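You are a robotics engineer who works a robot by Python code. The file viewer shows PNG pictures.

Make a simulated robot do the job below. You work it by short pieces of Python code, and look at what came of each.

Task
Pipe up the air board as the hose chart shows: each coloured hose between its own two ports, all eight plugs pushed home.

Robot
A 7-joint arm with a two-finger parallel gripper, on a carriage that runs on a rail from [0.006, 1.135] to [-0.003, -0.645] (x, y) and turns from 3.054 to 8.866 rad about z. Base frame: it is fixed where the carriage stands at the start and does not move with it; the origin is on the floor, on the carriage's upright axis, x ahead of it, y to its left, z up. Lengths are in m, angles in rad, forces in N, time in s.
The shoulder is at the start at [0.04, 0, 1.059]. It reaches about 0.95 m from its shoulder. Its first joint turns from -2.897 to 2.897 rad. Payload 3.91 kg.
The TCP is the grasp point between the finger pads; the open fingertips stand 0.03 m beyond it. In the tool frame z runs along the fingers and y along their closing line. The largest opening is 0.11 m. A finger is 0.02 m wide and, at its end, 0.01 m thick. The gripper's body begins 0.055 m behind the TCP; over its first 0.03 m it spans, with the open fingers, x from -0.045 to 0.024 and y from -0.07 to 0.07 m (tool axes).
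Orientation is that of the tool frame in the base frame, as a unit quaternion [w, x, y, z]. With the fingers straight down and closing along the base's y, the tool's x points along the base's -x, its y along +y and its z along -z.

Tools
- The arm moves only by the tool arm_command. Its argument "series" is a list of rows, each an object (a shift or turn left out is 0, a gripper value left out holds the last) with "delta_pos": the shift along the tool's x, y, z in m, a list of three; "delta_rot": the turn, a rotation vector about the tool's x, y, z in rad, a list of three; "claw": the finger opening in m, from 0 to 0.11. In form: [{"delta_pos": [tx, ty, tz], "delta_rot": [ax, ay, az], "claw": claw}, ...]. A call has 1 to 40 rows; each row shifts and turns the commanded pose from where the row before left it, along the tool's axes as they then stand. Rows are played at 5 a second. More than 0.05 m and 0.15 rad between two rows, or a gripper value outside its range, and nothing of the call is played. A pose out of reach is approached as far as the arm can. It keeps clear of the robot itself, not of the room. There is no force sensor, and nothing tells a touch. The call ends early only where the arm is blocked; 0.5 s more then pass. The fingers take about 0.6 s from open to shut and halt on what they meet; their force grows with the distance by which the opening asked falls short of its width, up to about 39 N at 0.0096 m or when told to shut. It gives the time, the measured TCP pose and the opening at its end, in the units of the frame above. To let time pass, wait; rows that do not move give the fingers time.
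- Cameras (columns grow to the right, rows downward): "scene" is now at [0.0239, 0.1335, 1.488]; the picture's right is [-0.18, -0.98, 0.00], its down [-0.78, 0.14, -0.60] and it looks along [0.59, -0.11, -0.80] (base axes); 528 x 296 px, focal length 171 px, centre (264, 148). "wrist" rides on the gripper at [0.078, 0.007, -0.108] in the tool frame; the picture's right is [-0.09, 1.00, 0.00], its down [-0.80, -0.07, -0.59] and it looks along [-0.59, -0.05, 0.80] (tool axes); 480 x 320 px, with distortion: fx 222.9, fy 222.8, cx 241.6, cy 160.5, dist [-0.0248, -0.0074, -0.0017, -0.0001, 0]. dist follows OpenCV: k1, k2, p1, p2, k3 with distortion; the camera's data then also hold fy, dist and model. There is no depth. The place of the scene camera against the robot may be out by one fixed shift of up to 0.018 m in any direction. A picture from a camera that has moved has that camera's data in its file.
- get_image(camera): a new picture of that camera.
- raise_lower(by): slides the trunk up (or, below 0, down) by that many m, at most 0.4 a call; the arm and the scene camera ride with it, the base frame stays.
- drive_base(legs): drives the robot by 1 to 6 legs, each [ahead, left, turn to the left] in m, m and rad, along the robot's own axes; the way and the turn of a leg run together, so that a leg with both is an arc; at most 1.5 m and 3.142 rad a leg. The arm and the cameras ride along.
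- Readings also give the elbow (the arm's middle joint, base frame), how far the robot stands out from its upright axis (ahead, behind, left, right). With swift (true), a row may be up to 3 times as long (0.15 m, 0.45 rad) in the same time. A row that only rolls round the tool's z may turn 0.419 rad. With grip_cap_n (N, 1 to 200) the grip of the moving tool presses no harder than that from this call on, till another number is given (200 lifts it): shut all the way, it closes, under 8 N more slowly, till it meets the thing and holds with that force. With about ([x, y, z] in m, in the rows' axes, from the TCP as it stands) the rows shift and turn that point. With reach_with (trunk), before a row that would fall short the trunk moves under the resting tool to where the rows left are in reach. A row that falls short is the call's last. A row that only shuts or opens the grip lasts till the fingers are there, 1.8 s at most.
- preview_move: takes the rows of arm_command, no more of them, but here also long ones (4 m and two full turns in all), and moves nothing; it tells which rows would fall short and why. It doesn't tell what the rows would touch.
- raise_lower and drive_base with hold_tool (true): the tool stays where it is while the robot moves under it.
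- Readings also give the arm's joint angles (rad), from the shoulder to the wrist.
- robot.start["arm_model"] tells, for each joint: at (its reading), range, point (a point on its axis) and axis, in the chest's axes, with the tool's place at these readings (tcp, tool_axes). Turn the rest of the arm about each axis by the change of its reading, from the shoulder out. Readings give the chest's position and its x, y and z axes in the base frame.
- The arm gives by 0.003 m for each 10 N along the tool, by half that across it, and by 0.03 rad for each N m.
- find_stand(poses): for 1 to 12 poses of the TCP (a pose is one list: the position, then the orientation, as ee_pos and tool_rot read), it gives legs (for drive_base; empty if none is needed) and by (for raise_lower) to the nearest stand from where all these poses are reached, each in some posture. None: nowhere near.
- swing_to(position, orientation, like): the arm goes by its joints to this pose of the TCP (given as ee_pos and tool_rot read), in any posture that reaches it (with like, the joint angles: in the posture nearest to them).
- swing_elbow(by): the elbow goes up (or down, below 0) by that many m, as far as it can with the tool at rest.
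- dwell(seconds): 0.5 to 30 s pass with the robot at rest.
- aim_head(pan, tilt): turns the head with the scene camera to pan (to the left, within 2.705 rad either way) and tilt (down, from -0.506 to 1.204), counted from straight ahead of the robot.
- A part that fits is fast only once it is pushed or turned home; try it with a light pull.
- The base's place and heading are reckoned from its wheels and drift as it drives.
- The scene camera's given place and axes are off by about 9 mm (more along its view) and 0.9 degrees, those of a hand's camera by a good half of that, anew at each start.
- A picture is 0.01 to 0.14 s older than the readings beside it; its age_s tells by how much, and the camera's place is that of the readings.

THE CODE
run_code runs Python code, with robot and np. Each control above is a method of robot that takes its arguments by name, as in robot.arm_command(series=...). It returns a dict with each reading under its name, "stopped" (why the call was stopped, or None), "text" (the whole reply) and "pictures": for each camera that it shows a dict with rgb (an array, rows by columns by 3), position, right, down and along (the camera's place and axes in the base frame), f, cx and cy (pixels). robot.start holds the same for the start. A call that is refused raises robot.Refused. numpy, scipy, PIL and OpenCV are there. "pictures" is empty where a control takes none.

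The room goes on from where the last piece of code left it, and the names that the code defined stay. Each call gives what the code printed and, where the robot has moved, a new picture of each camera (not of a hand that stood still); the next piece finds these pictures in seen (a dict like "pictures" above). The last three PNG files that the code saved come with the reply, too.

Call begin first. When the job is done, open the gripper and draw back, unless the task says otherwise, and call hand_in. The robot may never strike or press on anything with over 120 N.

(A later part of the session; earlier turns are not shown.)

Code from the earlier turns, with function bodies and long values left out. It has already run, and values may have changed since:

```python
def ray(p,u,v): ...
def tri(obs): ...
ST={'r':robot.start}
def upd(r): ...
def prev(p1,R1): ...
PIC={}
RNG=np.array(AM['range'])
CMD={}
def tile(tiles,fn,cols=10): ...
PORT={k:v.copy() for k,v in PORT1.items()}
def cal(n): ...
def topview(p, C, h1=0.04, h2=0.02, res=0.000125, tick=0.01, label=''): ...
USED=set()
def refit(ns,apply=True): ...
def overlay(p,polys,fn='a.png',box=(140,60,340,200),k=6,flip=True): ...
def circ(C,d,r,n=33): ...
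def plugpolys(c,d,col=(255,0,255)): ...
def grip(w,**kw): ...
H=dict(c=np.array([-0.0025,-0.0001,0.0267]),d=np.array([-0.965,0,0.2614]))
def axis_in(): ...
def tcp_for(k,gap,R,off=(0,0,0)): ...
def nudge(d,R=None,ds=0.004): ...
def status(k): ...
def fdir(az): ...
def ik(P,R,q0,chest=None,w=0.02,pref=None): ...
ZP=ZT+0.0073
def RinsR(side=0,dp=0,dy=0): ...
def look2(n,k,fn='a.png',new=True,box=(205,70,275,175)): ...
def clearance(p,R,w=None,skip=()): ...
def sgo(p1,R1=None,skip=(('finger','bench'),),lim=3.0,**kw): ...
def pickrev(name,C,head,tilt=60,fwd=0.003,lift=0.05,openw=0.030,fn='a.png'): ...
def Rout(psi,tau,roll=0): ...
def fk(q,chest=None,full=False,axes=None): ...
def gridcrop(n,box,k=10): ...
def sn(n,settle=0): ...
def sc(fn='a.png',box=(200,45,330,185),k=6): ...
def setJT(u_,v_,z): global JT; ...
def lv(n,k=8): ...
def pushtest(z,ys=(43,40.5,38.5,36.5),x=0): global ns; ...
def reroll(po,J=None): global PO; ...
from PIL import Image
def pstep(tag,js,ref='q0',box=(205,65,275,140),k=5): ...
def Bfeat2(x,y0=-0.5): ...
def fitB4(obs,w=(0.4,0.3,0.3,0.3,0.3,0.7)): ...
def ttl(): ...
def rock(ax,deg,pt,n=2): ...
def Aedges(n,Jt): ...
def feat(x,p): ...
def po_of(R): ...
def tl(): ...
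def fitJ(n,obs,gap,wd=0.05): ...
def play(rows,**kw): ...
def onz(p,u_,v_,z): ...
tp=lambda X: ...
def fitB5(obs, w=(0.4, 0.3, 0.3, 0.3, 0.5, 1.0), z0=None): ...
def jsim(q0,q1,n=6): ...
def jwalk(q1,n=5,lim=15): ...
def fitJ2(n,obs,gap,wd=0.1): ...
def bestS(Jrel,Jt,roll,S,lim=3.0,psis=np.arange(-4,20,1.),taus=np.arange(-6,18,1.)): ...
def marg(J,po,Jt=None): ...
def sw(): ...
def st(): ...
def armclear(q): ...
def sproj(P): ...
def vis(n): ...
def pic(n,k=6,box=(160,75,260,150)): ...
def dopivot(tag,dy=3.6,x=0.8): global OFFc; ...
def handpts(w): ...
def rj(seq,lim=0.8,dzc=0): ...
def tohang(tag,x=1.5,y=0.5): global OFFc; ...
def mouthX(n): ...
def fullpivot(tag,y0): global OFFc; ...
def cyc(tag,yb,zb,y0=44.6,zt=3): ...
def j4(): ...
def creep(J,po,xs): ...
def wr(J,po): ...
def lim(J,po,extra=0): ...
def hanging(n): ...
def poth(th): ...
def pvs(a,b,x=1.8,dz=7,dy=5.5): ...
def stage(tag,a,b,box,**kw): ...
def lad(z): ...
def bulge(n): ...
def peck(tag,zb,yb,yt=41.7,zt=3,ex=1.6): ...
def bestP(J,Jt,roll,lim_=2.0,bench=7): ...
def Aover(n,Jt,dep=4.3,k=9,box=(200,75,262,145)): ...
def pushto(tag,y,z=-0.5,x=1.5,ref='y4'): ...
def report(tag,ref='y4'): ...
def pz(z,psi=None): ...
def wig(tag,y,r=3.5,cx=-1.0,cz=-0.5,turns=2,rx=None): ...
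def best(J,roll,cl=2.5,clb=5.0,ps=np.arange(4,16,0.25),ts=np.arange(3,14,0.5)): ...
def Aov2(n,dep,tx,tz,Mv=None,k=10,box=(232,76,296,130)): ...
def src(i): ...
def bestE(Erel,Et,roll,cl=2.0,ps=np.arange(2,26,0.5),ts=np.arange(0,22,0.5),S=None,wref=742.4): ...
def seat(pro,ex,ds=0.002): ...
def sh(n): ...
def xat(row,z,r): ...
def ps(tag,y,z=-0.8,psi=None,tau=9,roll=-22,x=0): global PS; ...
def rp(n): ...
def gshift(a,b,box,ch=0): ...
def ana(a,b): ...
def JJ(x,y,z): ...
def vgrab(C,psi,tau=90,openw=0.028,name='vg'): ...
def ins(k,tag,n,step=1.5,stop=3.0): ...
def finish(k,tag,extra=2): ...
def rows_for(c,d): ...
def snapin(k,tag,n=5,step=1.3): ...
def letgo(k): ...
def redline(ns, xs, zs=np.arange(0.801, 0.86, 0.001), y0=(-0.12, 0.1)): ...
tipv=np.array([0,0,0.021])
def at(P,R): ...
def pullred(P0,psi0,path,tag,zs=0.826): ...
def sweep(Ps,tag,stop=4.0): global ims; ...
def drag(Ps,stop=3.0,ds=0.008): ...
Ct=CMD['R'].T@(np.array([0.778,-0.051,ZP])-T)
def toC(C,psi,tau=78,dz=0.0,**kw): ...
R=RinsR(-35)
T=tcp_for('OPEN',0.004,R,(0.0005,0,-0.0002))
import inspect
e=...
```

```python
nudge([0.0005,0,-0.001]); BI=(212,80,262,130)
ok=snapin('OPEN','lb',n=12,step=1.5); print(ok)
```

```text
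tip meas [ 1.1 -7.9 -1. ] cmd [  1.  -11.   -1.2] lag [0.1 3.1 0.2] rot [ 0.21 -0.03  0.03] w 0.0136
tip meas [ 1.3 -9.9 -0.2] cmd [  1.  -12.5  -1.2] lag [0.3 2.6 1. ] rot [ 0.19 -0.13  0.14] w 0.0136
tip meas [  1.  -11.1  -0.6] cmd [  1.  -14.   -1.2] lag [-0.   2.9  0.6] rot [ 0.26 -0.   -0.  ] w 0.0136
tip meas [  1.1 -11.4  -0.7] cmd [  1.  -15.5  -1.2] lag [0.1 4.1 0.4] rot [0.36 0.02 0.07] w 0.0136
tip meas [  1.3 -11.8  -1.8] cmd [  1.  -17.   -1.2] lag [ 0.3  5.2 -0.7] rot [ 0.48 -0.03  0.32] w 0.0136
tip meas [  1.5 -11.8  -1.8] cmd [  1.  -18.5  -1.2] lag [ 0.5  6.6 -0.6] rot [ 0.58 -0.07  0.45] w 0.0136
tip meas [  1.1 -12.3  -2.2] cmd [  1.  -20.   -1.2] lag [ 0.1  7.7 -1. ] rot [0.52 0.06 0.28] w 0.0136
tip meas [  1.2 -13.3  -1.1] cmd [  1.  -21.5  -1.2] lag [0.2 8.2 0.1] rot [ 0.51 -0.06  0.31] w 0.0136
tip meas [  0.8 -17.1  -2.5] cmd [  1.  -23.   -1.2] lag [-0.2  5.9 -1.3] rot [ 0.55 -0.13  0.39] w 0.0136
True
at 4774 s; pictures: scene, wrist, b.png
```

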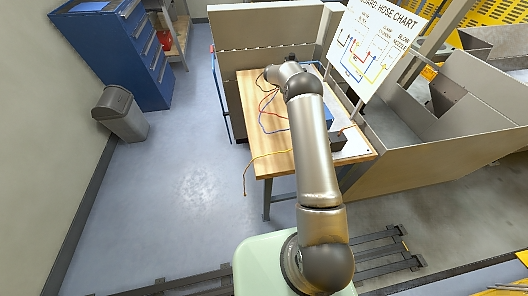

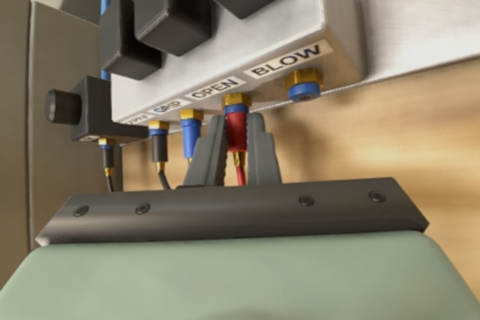

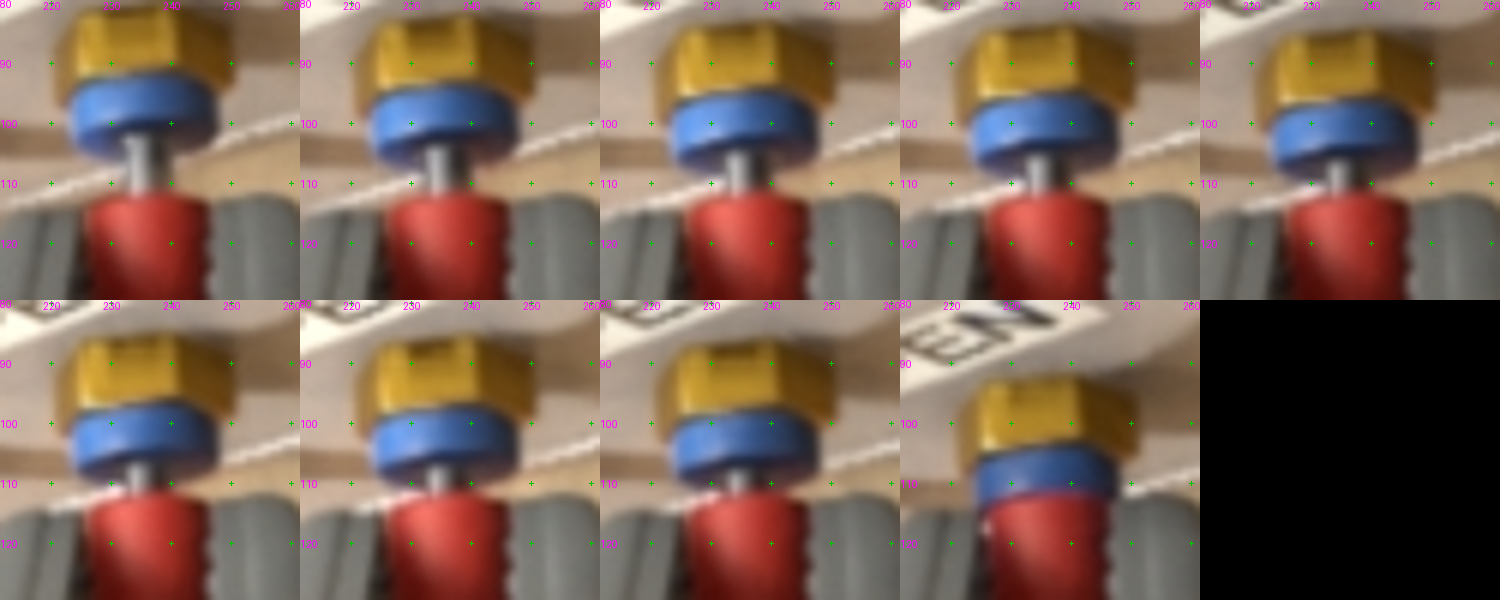

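```python
finish('OPEN','lc')
```

```text
tip meas [  0.9 -17.1  -2. ] cmd [  1.  -24.2  -1.2] lag [-0.1  7.1 -0.8] rot [ 0.53 -0.16  0.43] w 0.0136
tip meas [  0.8 -17.9  -2. ] cmd [  1.  -25.4  -1.2] lag [-0.2  7.5 -0.8] rot [ 0.58 -0.17  0.38] w 0.0136
tip meas [  1.3 -17.4  -1.3] cmd [  1.  -18.4  -1.2] lag [ 0.3  1.  -0.1] rot [ 0.37 -0.28  0.32] w 0.0136
tip meas [  0.7 -17.7  -1.1] cmd [  1.  -14.4  -1.2] lag [-0.3 -3.4  0.1] rot [-0.04 -0.07 -0.07] w 0.0136
tip meas [  0.5 -18.1  -1.8] cmd [  1.  -18.4  -1.2] lag [-0.5  0.2 -0.6] rot [ 0.14 -0.07  0.23] w 0.0136
at 4778 s; pictures: scene, wrist, a.png
```

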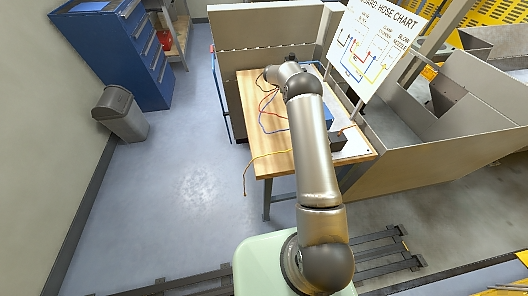

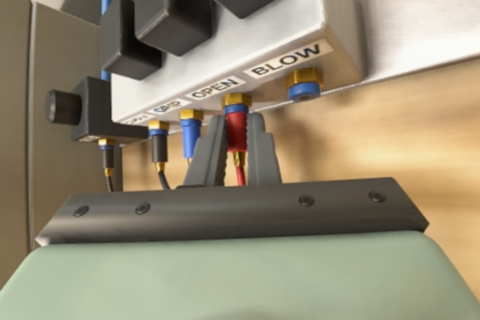

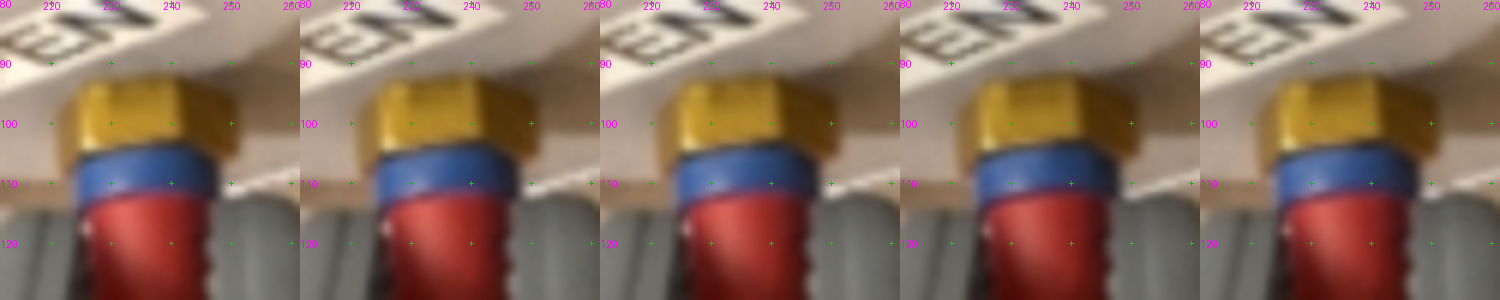

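```python
letgo('OPEN'); st()
print(tipv,Ct)
```

```text
J [-234.8    9.9   10.9] cmd [-235.    11.5   11.3] po [55.1 39.  47.9] q [ 0.09  0.92  0.13  1.16  1.94 -0.85  2.52] sw 660.2 [0.0008 0.0746 0.97  ]
[0.    0.    0.021] [ 0.0002 -0.0001  0.0255]
at 4781 s; pictures: scene, wrist, b.png
```

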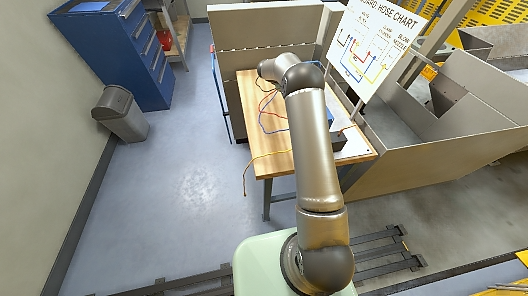

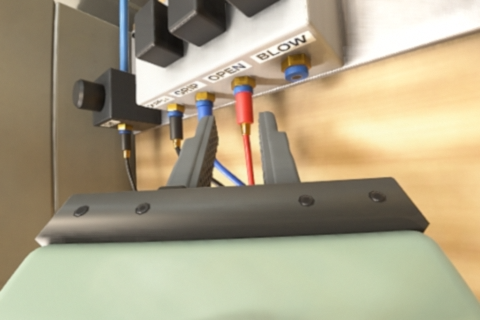

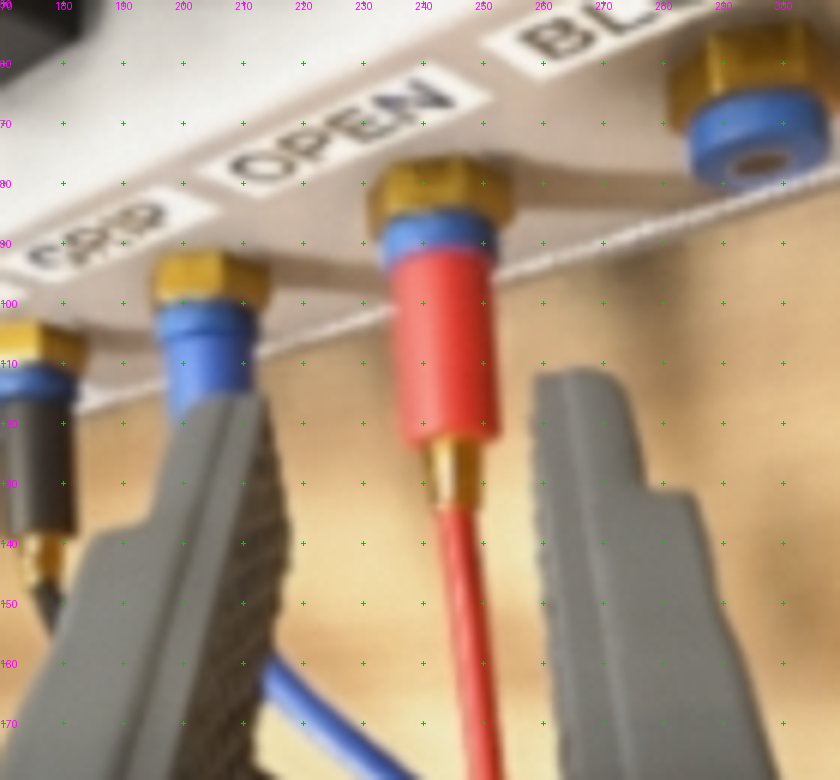

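```python
sgo(CMD['p']+[0,0.01,0.08],ds=0.015)
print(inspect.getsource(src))
import sys
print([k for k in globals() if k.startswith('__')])
```

```text
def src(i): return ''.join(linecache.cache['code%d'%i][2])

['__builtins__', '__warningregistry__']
at 4783 s; pictures: scene, wrist
```

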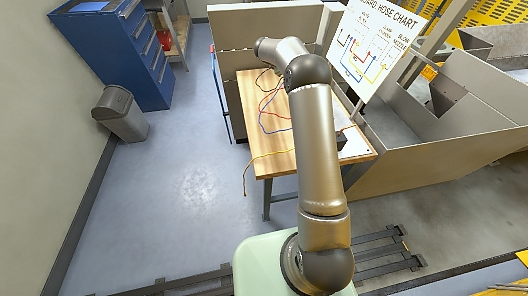

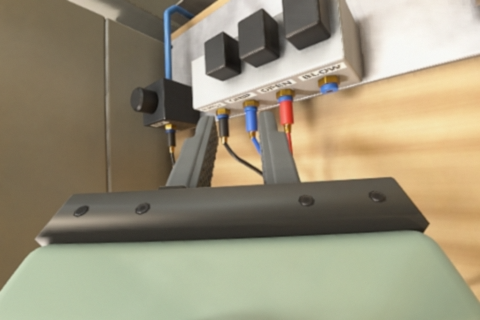

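```python
grip(0.09)
sgo([0.68,0.05,0.99],Rout(25,70,0),ds=0.03); sgo([0.60,0.16,0.97],Rout(0,88,0),ds=0.03); sn('h0'); st()
sgo([0.55,0.28,0.95],Rout(-20,88,0),ds=0.03); sn('h1'); st()
tile([Image.fromarray(PIC[n]['rgb']).resize((960,640)) for n in ('h0','h1')],'a.png',2)
sc('b.png',box=(215,60,345,230),k=6)
```

```text
J [-445.2  283.6   51. ] cmd [-444.6  284.    51.4] po [ 7.3 88.3 -7. ] q [ 0.45  0.67  0.94  1.49  2.57 -1.24  0.56] sw 596.1 [0.0007 0.0746 0.97  ]
J [-494.9  407.4   31.4] cmd [-494.9  406.8   31.5] po [-18.4  88.2  -1.5] q [ 0.28  0.69  1.01  1.58  2.51 -1.19  0.5 ] sw 574.0 [0.0007 0.0745 0.9701]
at 4789 s; pictures: scene, wrist, a.png, b.png
```

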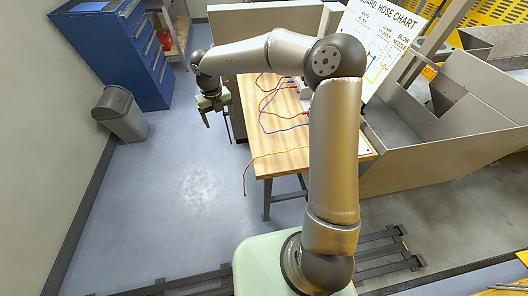

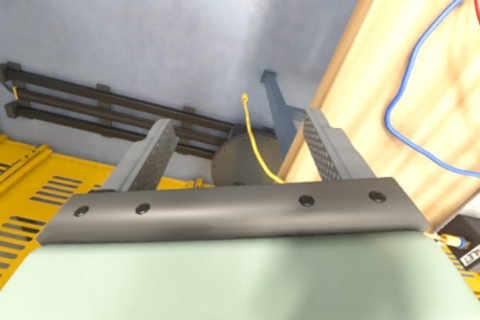

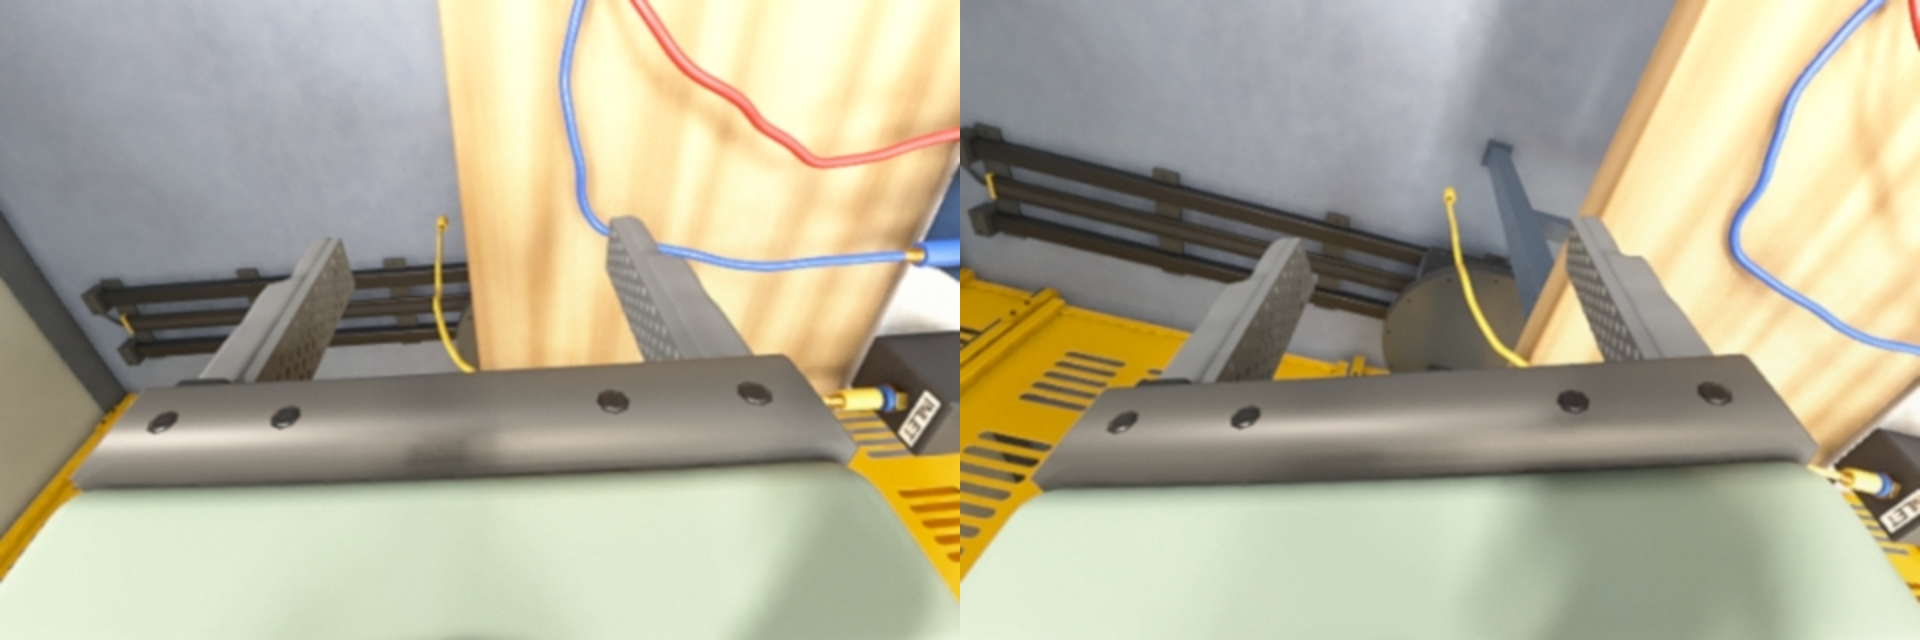

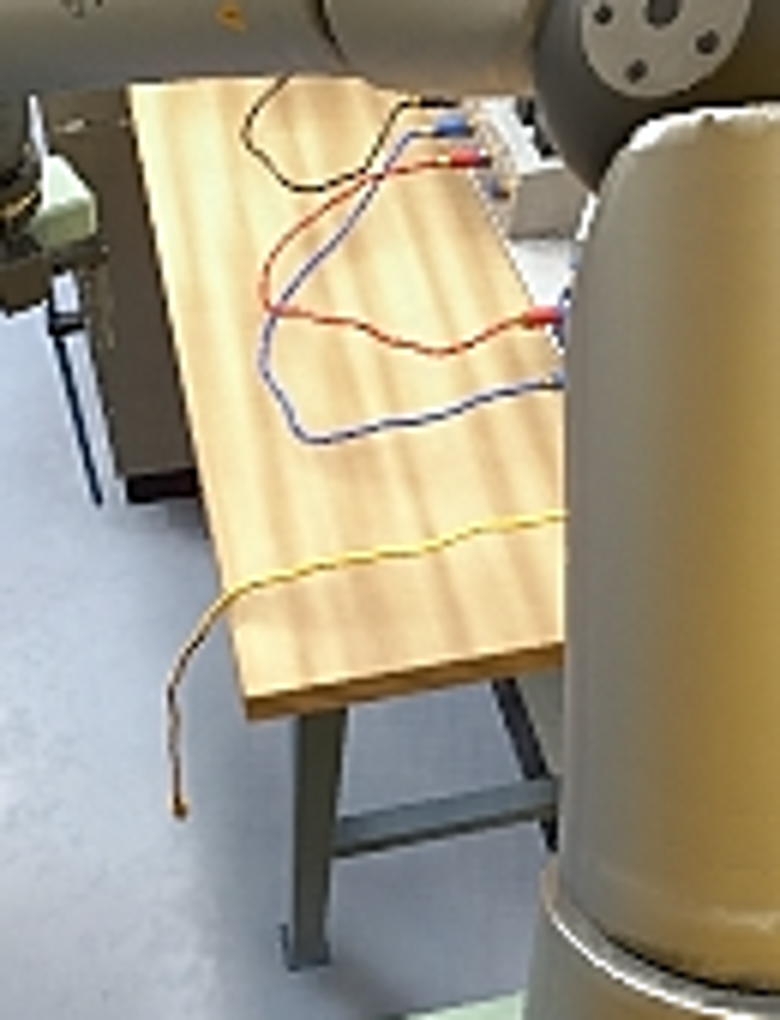

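```python
S=robot.get_image(camera='scene')['pictures']['scene']
def tri2(obs):
    A=np.zeros((3,3));b=np.zeros(3)
    rs=[]
    for p,uv in obs:
        o=np.array(p['position']); d=ray(p,*uv); d=d[1] if isinstance(d,tuple) else d; d=d/np.linalg.norm(d); M=np.eye(3)-np.outer(d,d); A+=M;b+=M@o; rs.append((o,M))
    X=np.linalg.solve(A,b); return X,[round(float(np.linalg.norm(M@(X-o)))*1000,1) for o,M in rs]
print(tri2([(cal('h0'),(221,110)),(cal('h1'),(244.8,97))]))
print(tri2([(cal('h0'),(221,110)),(cal('h1'),(244.8,97)),(S,(244.7,194.2))]))
tile([gridcrop('h0',(190,90,270,200),7),gridcrop('h1',(220,80,300,190),7)],'a.png',2)
```

```text
(array([0.419 , 0.2394, 0.4506]), [1.0, 1.0])
(array([0.4076, 0.2395, 0.4205]), [4.3, 3.2, 1.6])
at 4789 s; pictures: a.png
```

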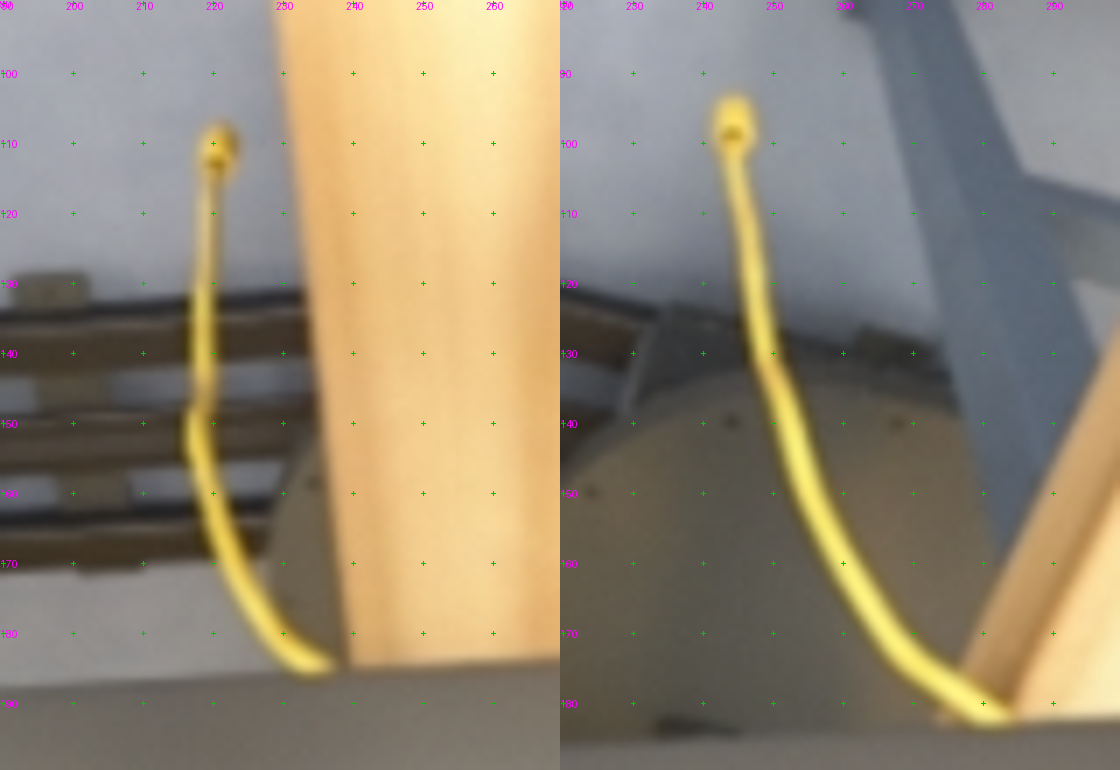

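```python
print(RNG, np.array(ST['r']['joint angles']).round(2), ST['r'].keys())
H.update(c=np.array([-0.0034,-0.0002,0.0281]),d=np.array([0.7675,0,0.641]))
q0=np.array(ST['r']['joint angles'])
for side in (0,10,-10):
    R=RinsR(side); T=tcp_for('INLET',-0.016,R); USED.discard('INLET')
    q,e=ik(T,R,q0); print(side,T,q.round(2),round(e,4),fk(q,full=True)[2][[1,3,5]].round(3).tolist(),clearance(T,R,0.0136)[:3])
R=RinsR(0); print(prev(tcp_for('INLET',0.0,R,(0,0,0.03)),R))
```

```text
[[-2.8623  2.8623]
 [-1.4661  2.0595]
 [-2.5656  2.5656]
 [ 0.0349  2.5656]
 [-2.8623  2.8623]
 [-2.0071  2.0071]
 [-3.002   3.002 ]] [ 0.28  0.69  1.01  1.58  2.51 -1.19  0.5 ] dict_keys(['stopped', 'text', 'time_s', 'ee_pos', 'tool_rot', 'grip_width', 'joint angles', 'elbow', "joints allow a turn about the tool's z of", 'trunk travel left (down, up)', 'robot x, y, heading', 'stands out', 'chest position', 'chest axes', 'head pan, tilt', 'pictures'])
0 [ 0.4141 -0.0926  0.8736] [ 0.52  0.36  0.48  2.27  1.96 -0.95  2.43] 0.0 [[0.041, 0.074, 0.97], [0.192, 0.008, 1.315], [0.414, 0.039, 1.031]] [(1.5, 'finger', 'cINLET'), (17.5, 'finger', 'nozzle'), (45.9, 'finger', 'bench')]
10 [ 0.4182 -0.0926  0.8733] [ 0.46  0.42  0.43  2.18  2.08 -1.07  2.23] 0.0 [[0.041, 0.074, 0.97], [0.213, 0.006, 1.304], [0.446, 0.039, 1.028]] [(1.5, 'finger', 'cINLET'), (17.5, 'finger', 'nozzle'), (43.1, 'finger', 'bench')]
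-10 [ 0.4099 -0.0926  0.8732] [ 0.62  0.32  0.57  2.37  1.77 -0.87  2.69] 0.0 [[0.041, 0.074, 0.97], [0.173, 0.005, 1.321], [0.383, 0.039, 1.028]] [(1.5, 'finger', 'cINLET'), (17.5, 'finger', 'nozzle'), (43.0, 'finger', 'bench')]
every row is in reach
at 4789 s; pictures: scene, wrist
```

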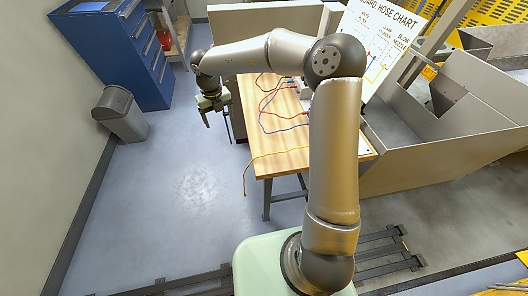

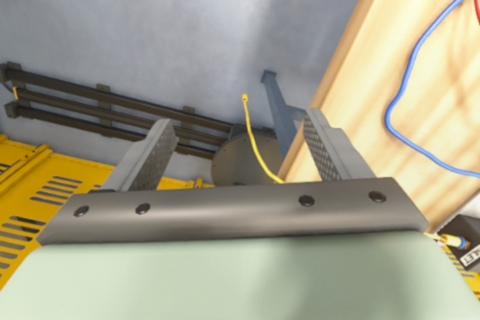

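```python
R=RinsR(0)
sgo([0.52,0.10,0.96],Rout(40,70,0),ds=0.03,claw=0.035)
sgo(tcp_for('INLET',0.04,R,(0.02,0,0.05)),R,ds=0.025); sn('i0')
sgo(tcp_for('INLET',0.02,R,(-0.008,0,0.03)),R,ds=0.015); sn('i1')
sgo(tcp_for('INLET',0.0,R,(0,0,0.018)),R,ds=0.01); sn('i2'); st()
tile([gridcrop(n,(195,45,285,175),6) for n in ('i0','i1','i2')],'a.png',3)
```

```text
J [-637.3   -0.1   -9.8] cmd [-637.7    0.    -8.5] po [90.4 50.1 -0.5] q [ 0.42  0.3   0.41  2.26  2.04 -0.96  2.37] sw 383.9 [0.0004 0.0757 0.9692]
at 4795 s; pictures: scene, wrist, a.png
```

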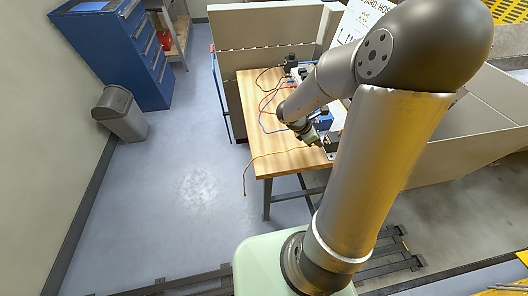

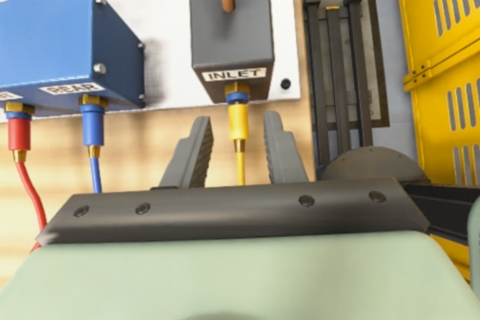

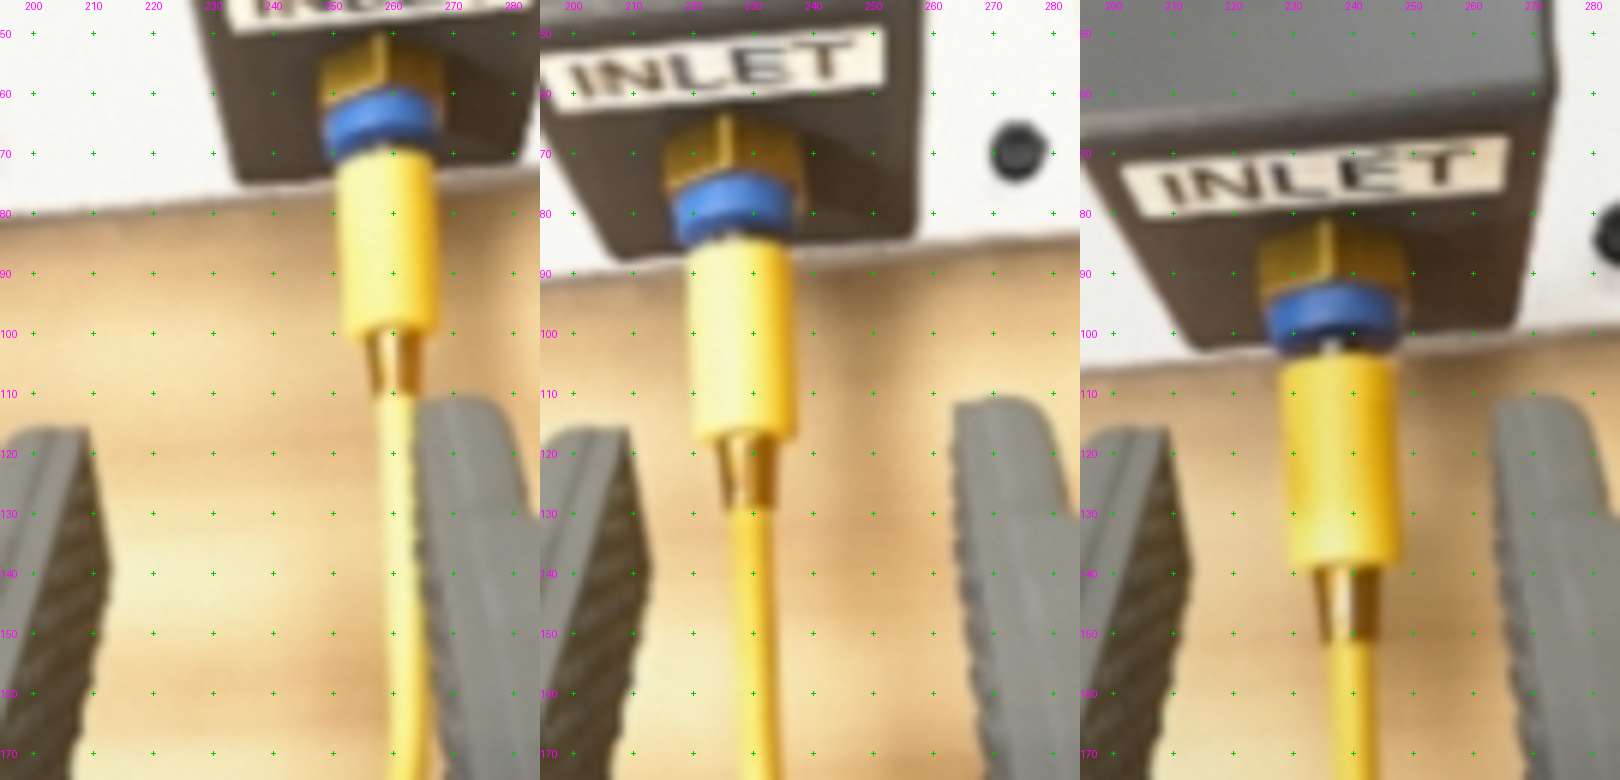

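```python
a=axis_in(); Cp=PORT['INLET']-a*(0.029-0.0115)
ims=[]
for n in ('i0','i1','i2'):
    p=cal(n); ims.append(overlay(p,plugpolys(Cp,a)+[(circ(PORT['INLET'],a,0.0085),(0,255,0))],None,box=(205,45,280,160),k=7,flip=False))
tile(ims,'a.png',3)
X,e=tri([(cal('i0'),259.5,99.0),(cal('i1'),228.5,116.5),(cal('i2'),238.6,138.2)]); print((X-PORT['INLET'])*1000,e)
```

```text
[ 0.8525 30.5497  5.3632] [0.0004, 0.0005, 0.0004]
at 4795 s; pictures: a.png
```

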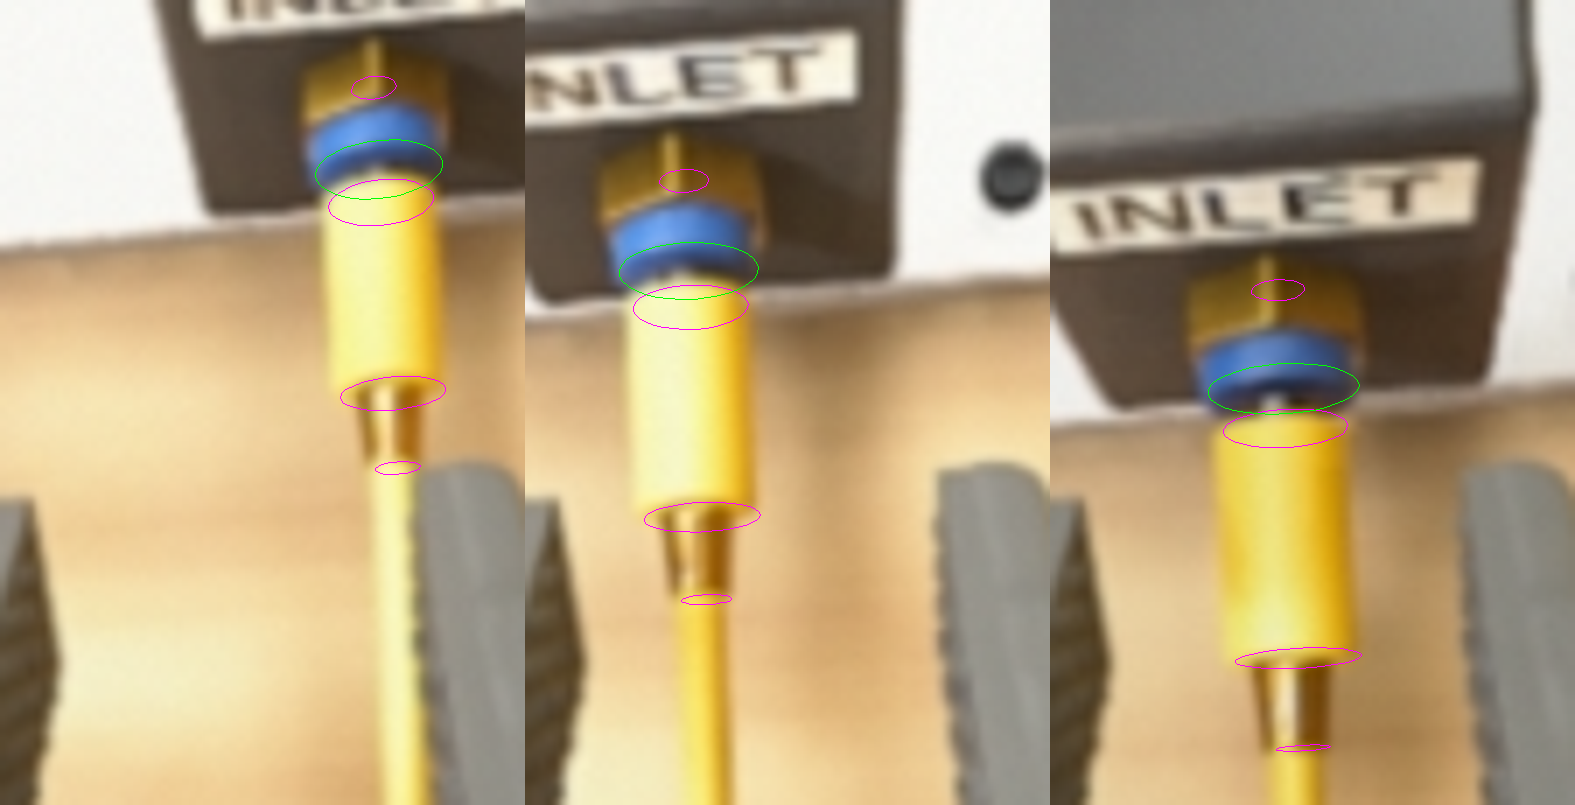

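```python
PORT['INLET']=PORT['INLET']+np.array([0.0009,0,0])
R=RinsR(0)
sgo(tcp_for('INLET',-0.0105,R,(0,0,0.008)),R,ds=0.006,claw=0.028,skip=(('finger','cINLET'),)); sn('i3')
T=tcp_for('INLET',-0.0105,R,(0,0,-0.001)); nudge(T-CMD['p'],ds=0.003); upd(robot.dwell(seconds=0.5)); sn('i4'); status('INLET')
grip(0.0,grip_cap_n=200); upd(robot.dwell(seconds=0.5)); sn('i5'); status('INLET')
tile([gridcrop(n,(195,75,285,175),6) for n in ('i3','i4','i5')],'a.png',3)
```

```text
tip meas [  0.4 -11.2  -0.7] cmd [ -0.  -10.5  -1. ] lag [ 0.5 -0.7  0.3] rot [-0.11 -0.12  0.03] w 0.0285
tip meas [ -0.5 -10.9  -0.9] cmd [ -0.  -10.5  -1. ] lag [-0.5 -0.4  0.1] rot [-0.04 -0.02 -0.17] w 0.0138
at 4799 s; pictures: scene, wrist, a.png
```

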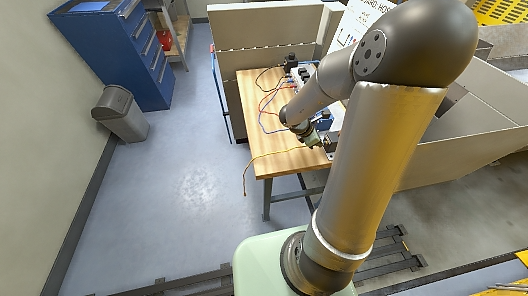

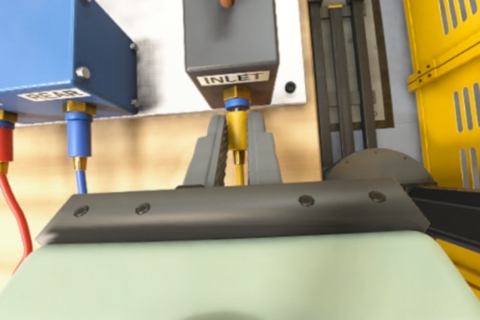

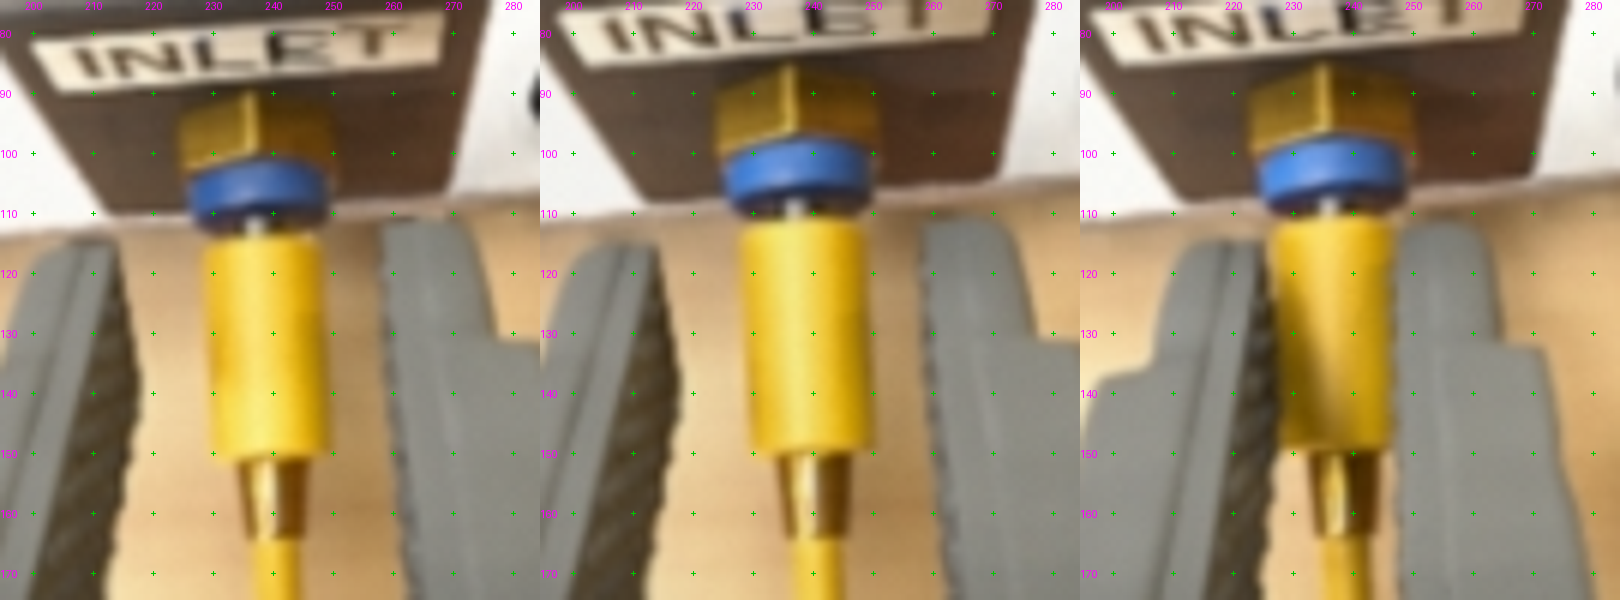

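```python
nudge([-0.0005,0,0]); BI=(212,80,262,130)
ok=snapin('INLET','ia',n=10,step=1.5); print(ok)
if ok: finish('INLET','ib')
```

```text
tip meas [ -0.2 -10.6  -0.5] cmd [ -0.5 -12.   -1. ] lag [0.3 1.4 0.5] rot [-0.04 -0.16  0.03] w 0.0138
tip meas [ -0.5 -10.6  -0.6] cmd [ -0.5 -13.5  -1. ] lag [0.  2.9 0.4] rot [ 0.09 -0.18  0.12] w 0.0138
tip meas [ -0.2 -10.5  -0.3] cmd [ -0.5 -15.   -1. ] lag [0.3 4.5 0.7] rot [ 0.2  -0.22  0.25] w 0.0138
tip meas [ -0.2 -10.5  -0.5] cmd [ -0.6 -16.5  -1. ] lag [0.4 6.  0.5] rot [ 0.38 -0.24  0.23] w 0.0137
tip meas [  0.5 -11.5  -1.7] cmd [ -0.6 -18.   -1. ] lag [ 1.1  6.5 -0.7] rot [ 0.5  -0.21  0.14] w 0.0137
tip meas [  0.3 -13.9  -1.7] cmd [ -0.6 -19.5  -1. ] lag [ 0.8  5.6 -0.7] rot [ 0.46 -0.16  0.26] w 0.0137
tip meas [  0.4 -14.1  -1.6] cmd [ -0.6 -21.   -1. ] lag [ 1.   7.  -0.6] rot [ 0.65 -0.15  0.1 ] w 0.0137
tip meas [  0.1 -14.2  -2. ] cmd [ -0.6 -22.5  -1. ] lag [ 0.7  8.3 -1. ] rot [ 0.8  -0.02  0.12] w 0.0137
tip meas [ -0.5 -13.7  -0.9] cmd [ -0.6 -24.   -1. ] lag [ 0.1 10.3  0.1] rot [ 1.03 -0.06  0.25] w 0.0137
tip meas [ -0.5 -13.6  -1.1] cmd [ -0.6 -25.5  -1. ] lag [ 0.1 11.9 -0.1] rot [1.22 0.06 0.17] w 0.0137
False
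at 4805 s; pictures: scene, wrist, b.png
```

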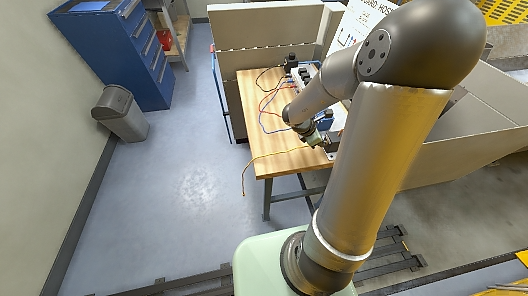

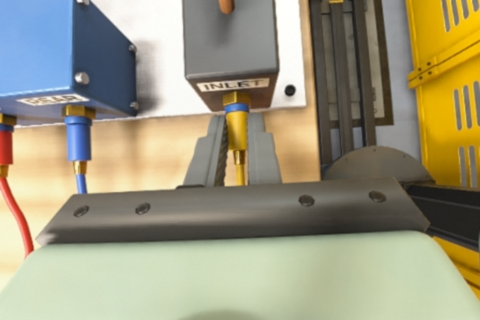

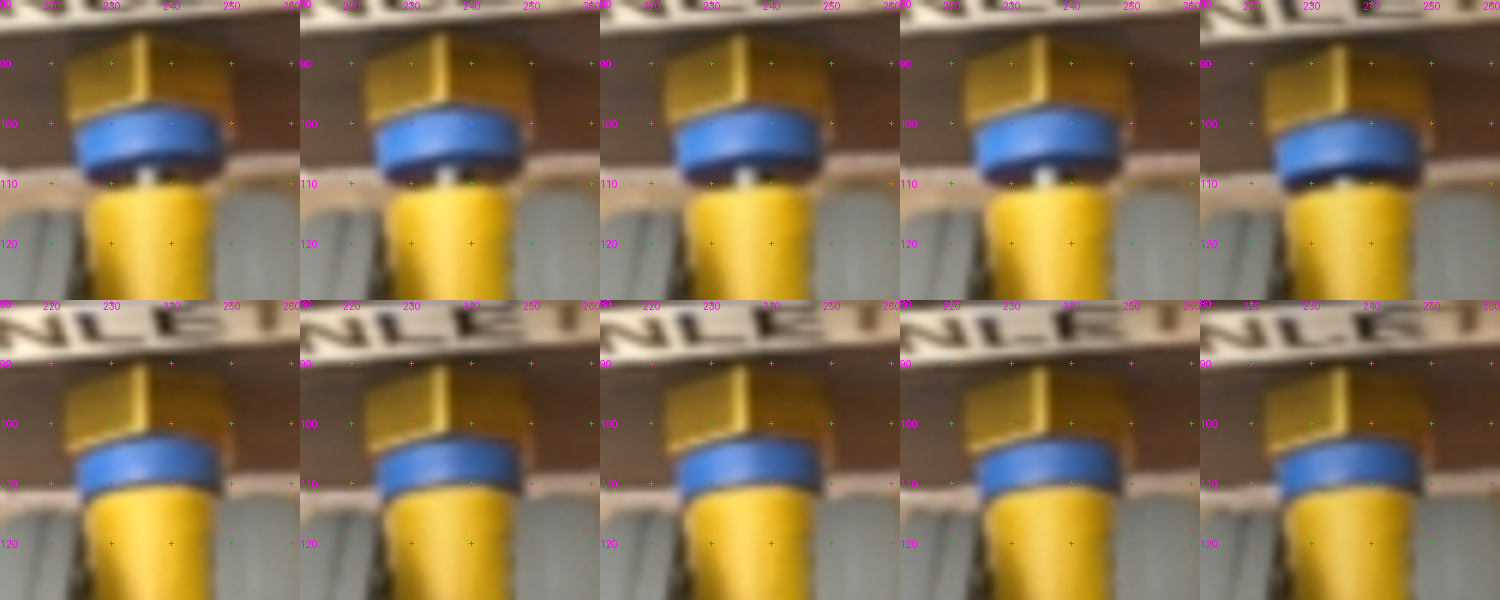

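```python
finish('INLET','ib',extra=0)
```

```text
tip meas [ -0.6 -14.5  -0.5] cmd [ -0.5 -14.1  -1. ] lag [-0.1 -0.4  0.5] rot [ 0.46  0.05 -0.  ] w 0.0137
tip meas [ -0.2 -14.8   0.3] cmd [ -0.5 -10.1  -1. ] lag [ 0.3 -4.6  1.3] rot [-0.4  -0.03  0.05] w 0.0137
tip meas [ -0.5 -14.8   0. ] cmd [ -0.5 -14.1  -1. ] lag [ 0.1 -0.7  1. ] rot [-0.01  0.12  0.08] w 0.0137
at 4808 s; pictures: scene, wrist, a.png
```

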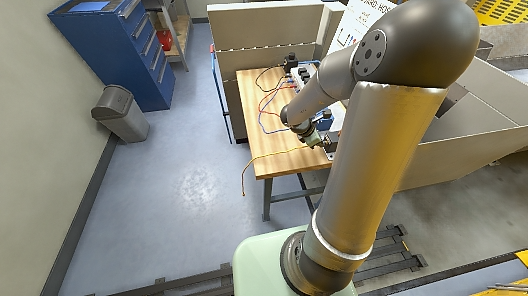

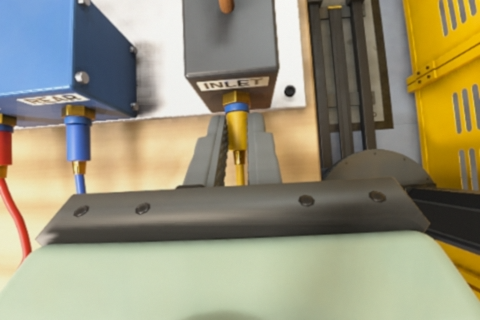

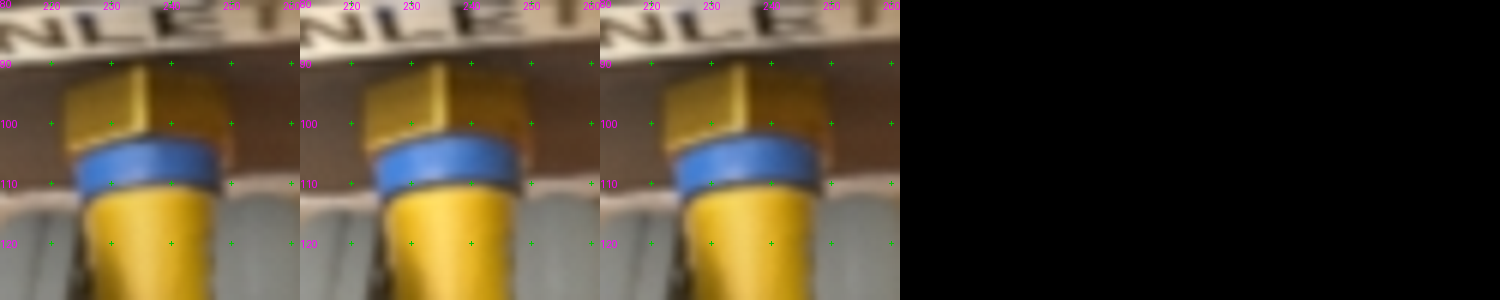

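```python
letgo('INLET')
sgo(CMD['p']+[0.02,0.0,0.05],ds=0.015); sn('i6')
print(ST['r']['trunk travel left (down, up)'],ST['r']['stands out'],ST['r']['robot x, y, heading'])
H.update(c=np.array([-0.0034,-0.0002,0.0281]),d=np.array([0.7675,0,0.641]))
def Rh(h,pitch=0):
    f=fdir(h); a=np.radians(40+pitch); z=f*np.cos(a)-np.array([0,0,np.sin(a)]); x=-f*np.sin(a)-np.array([0,0,np.cos(a)]); return np.array([x,np.cross(z,x),z]).T
P=np.array([0.41,0.24,0.44]); q0=np.array(ST['r']['joint angles'])
for zc in (0.97,0.85):
  for h in (-90,-70,-50,-30):
    R=Rh(h); T=P-R@H['c']
    q,e=ik(T,R,[0.3,1.2,0.8,1.5,2.3,-1.0,-0.3],chest=[0.0005,0.0757,zc],w=0.005); print(zc,h,q.round(2),round(e,4),fk(q,[0.0005,0.0757,zc],full=True)[2][[3,5]].round(3).tolist())
```

```text
[-0.415, 0.175] [0.492, 0.209, 1.27, 0.931] [-0.0032, 0.0772, 0.002]
0.97 -90 [-0.44  1.65  0.43  1.3   1.93 -1.33 -0.  ] 0.0 [[0.374, 0.249, 0.904], [0.41, 0.421, 0.587]]
0.97 -70 [-0.49  1.61  0.39  1.5   1.68 -1.27  0.02] 0.0 [[0.368, 0.266, 0.919], [0.348, 0.41, 0.587]]
0.97 -50 [-0.49  1.6   0.38  1.68  1.35 -1.27  0.06] 0.0 [[0.368, 0.266, 0.923], [0.294, 0.379, 0.587]]
0.97 -30 [-0.44  1.61  0.36  1.85  0.98 -1.35  0.07] 0.0 [[0.376, 0.25, 0.918], [0.254, 0.331, 0.587]]
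0.85 -90 [-0.36  1.37  0.5   1.6   1.97 -1.4   0.04] 0.0 [[0.389, 0.227, 0.892], [0.41, 0.421, 0.587]]
0.85 -70 [-0.4   1.34  0.49  1.78  1.72 -1.35  0.03] 0.0 [[0.381, 0.239, 0.905], [0.348, 0.41, 0.587]]
0.85 -50 [-0.4   1.33  0.49  1.96  1.41 -1.36  0.04] 0.0 [[0.381, 0.237, 0.909], [0.294, 0.379, 0.587]]
0.85 -30 [-0.35  1.34  0.48  2.13  1.05 -1.43  0.01] 0.0 [[0.39, 0.22, 0.904], [0.254, 0.331, 0.587]]
at 4813 s; pictures: scene, wrist, b.png
```

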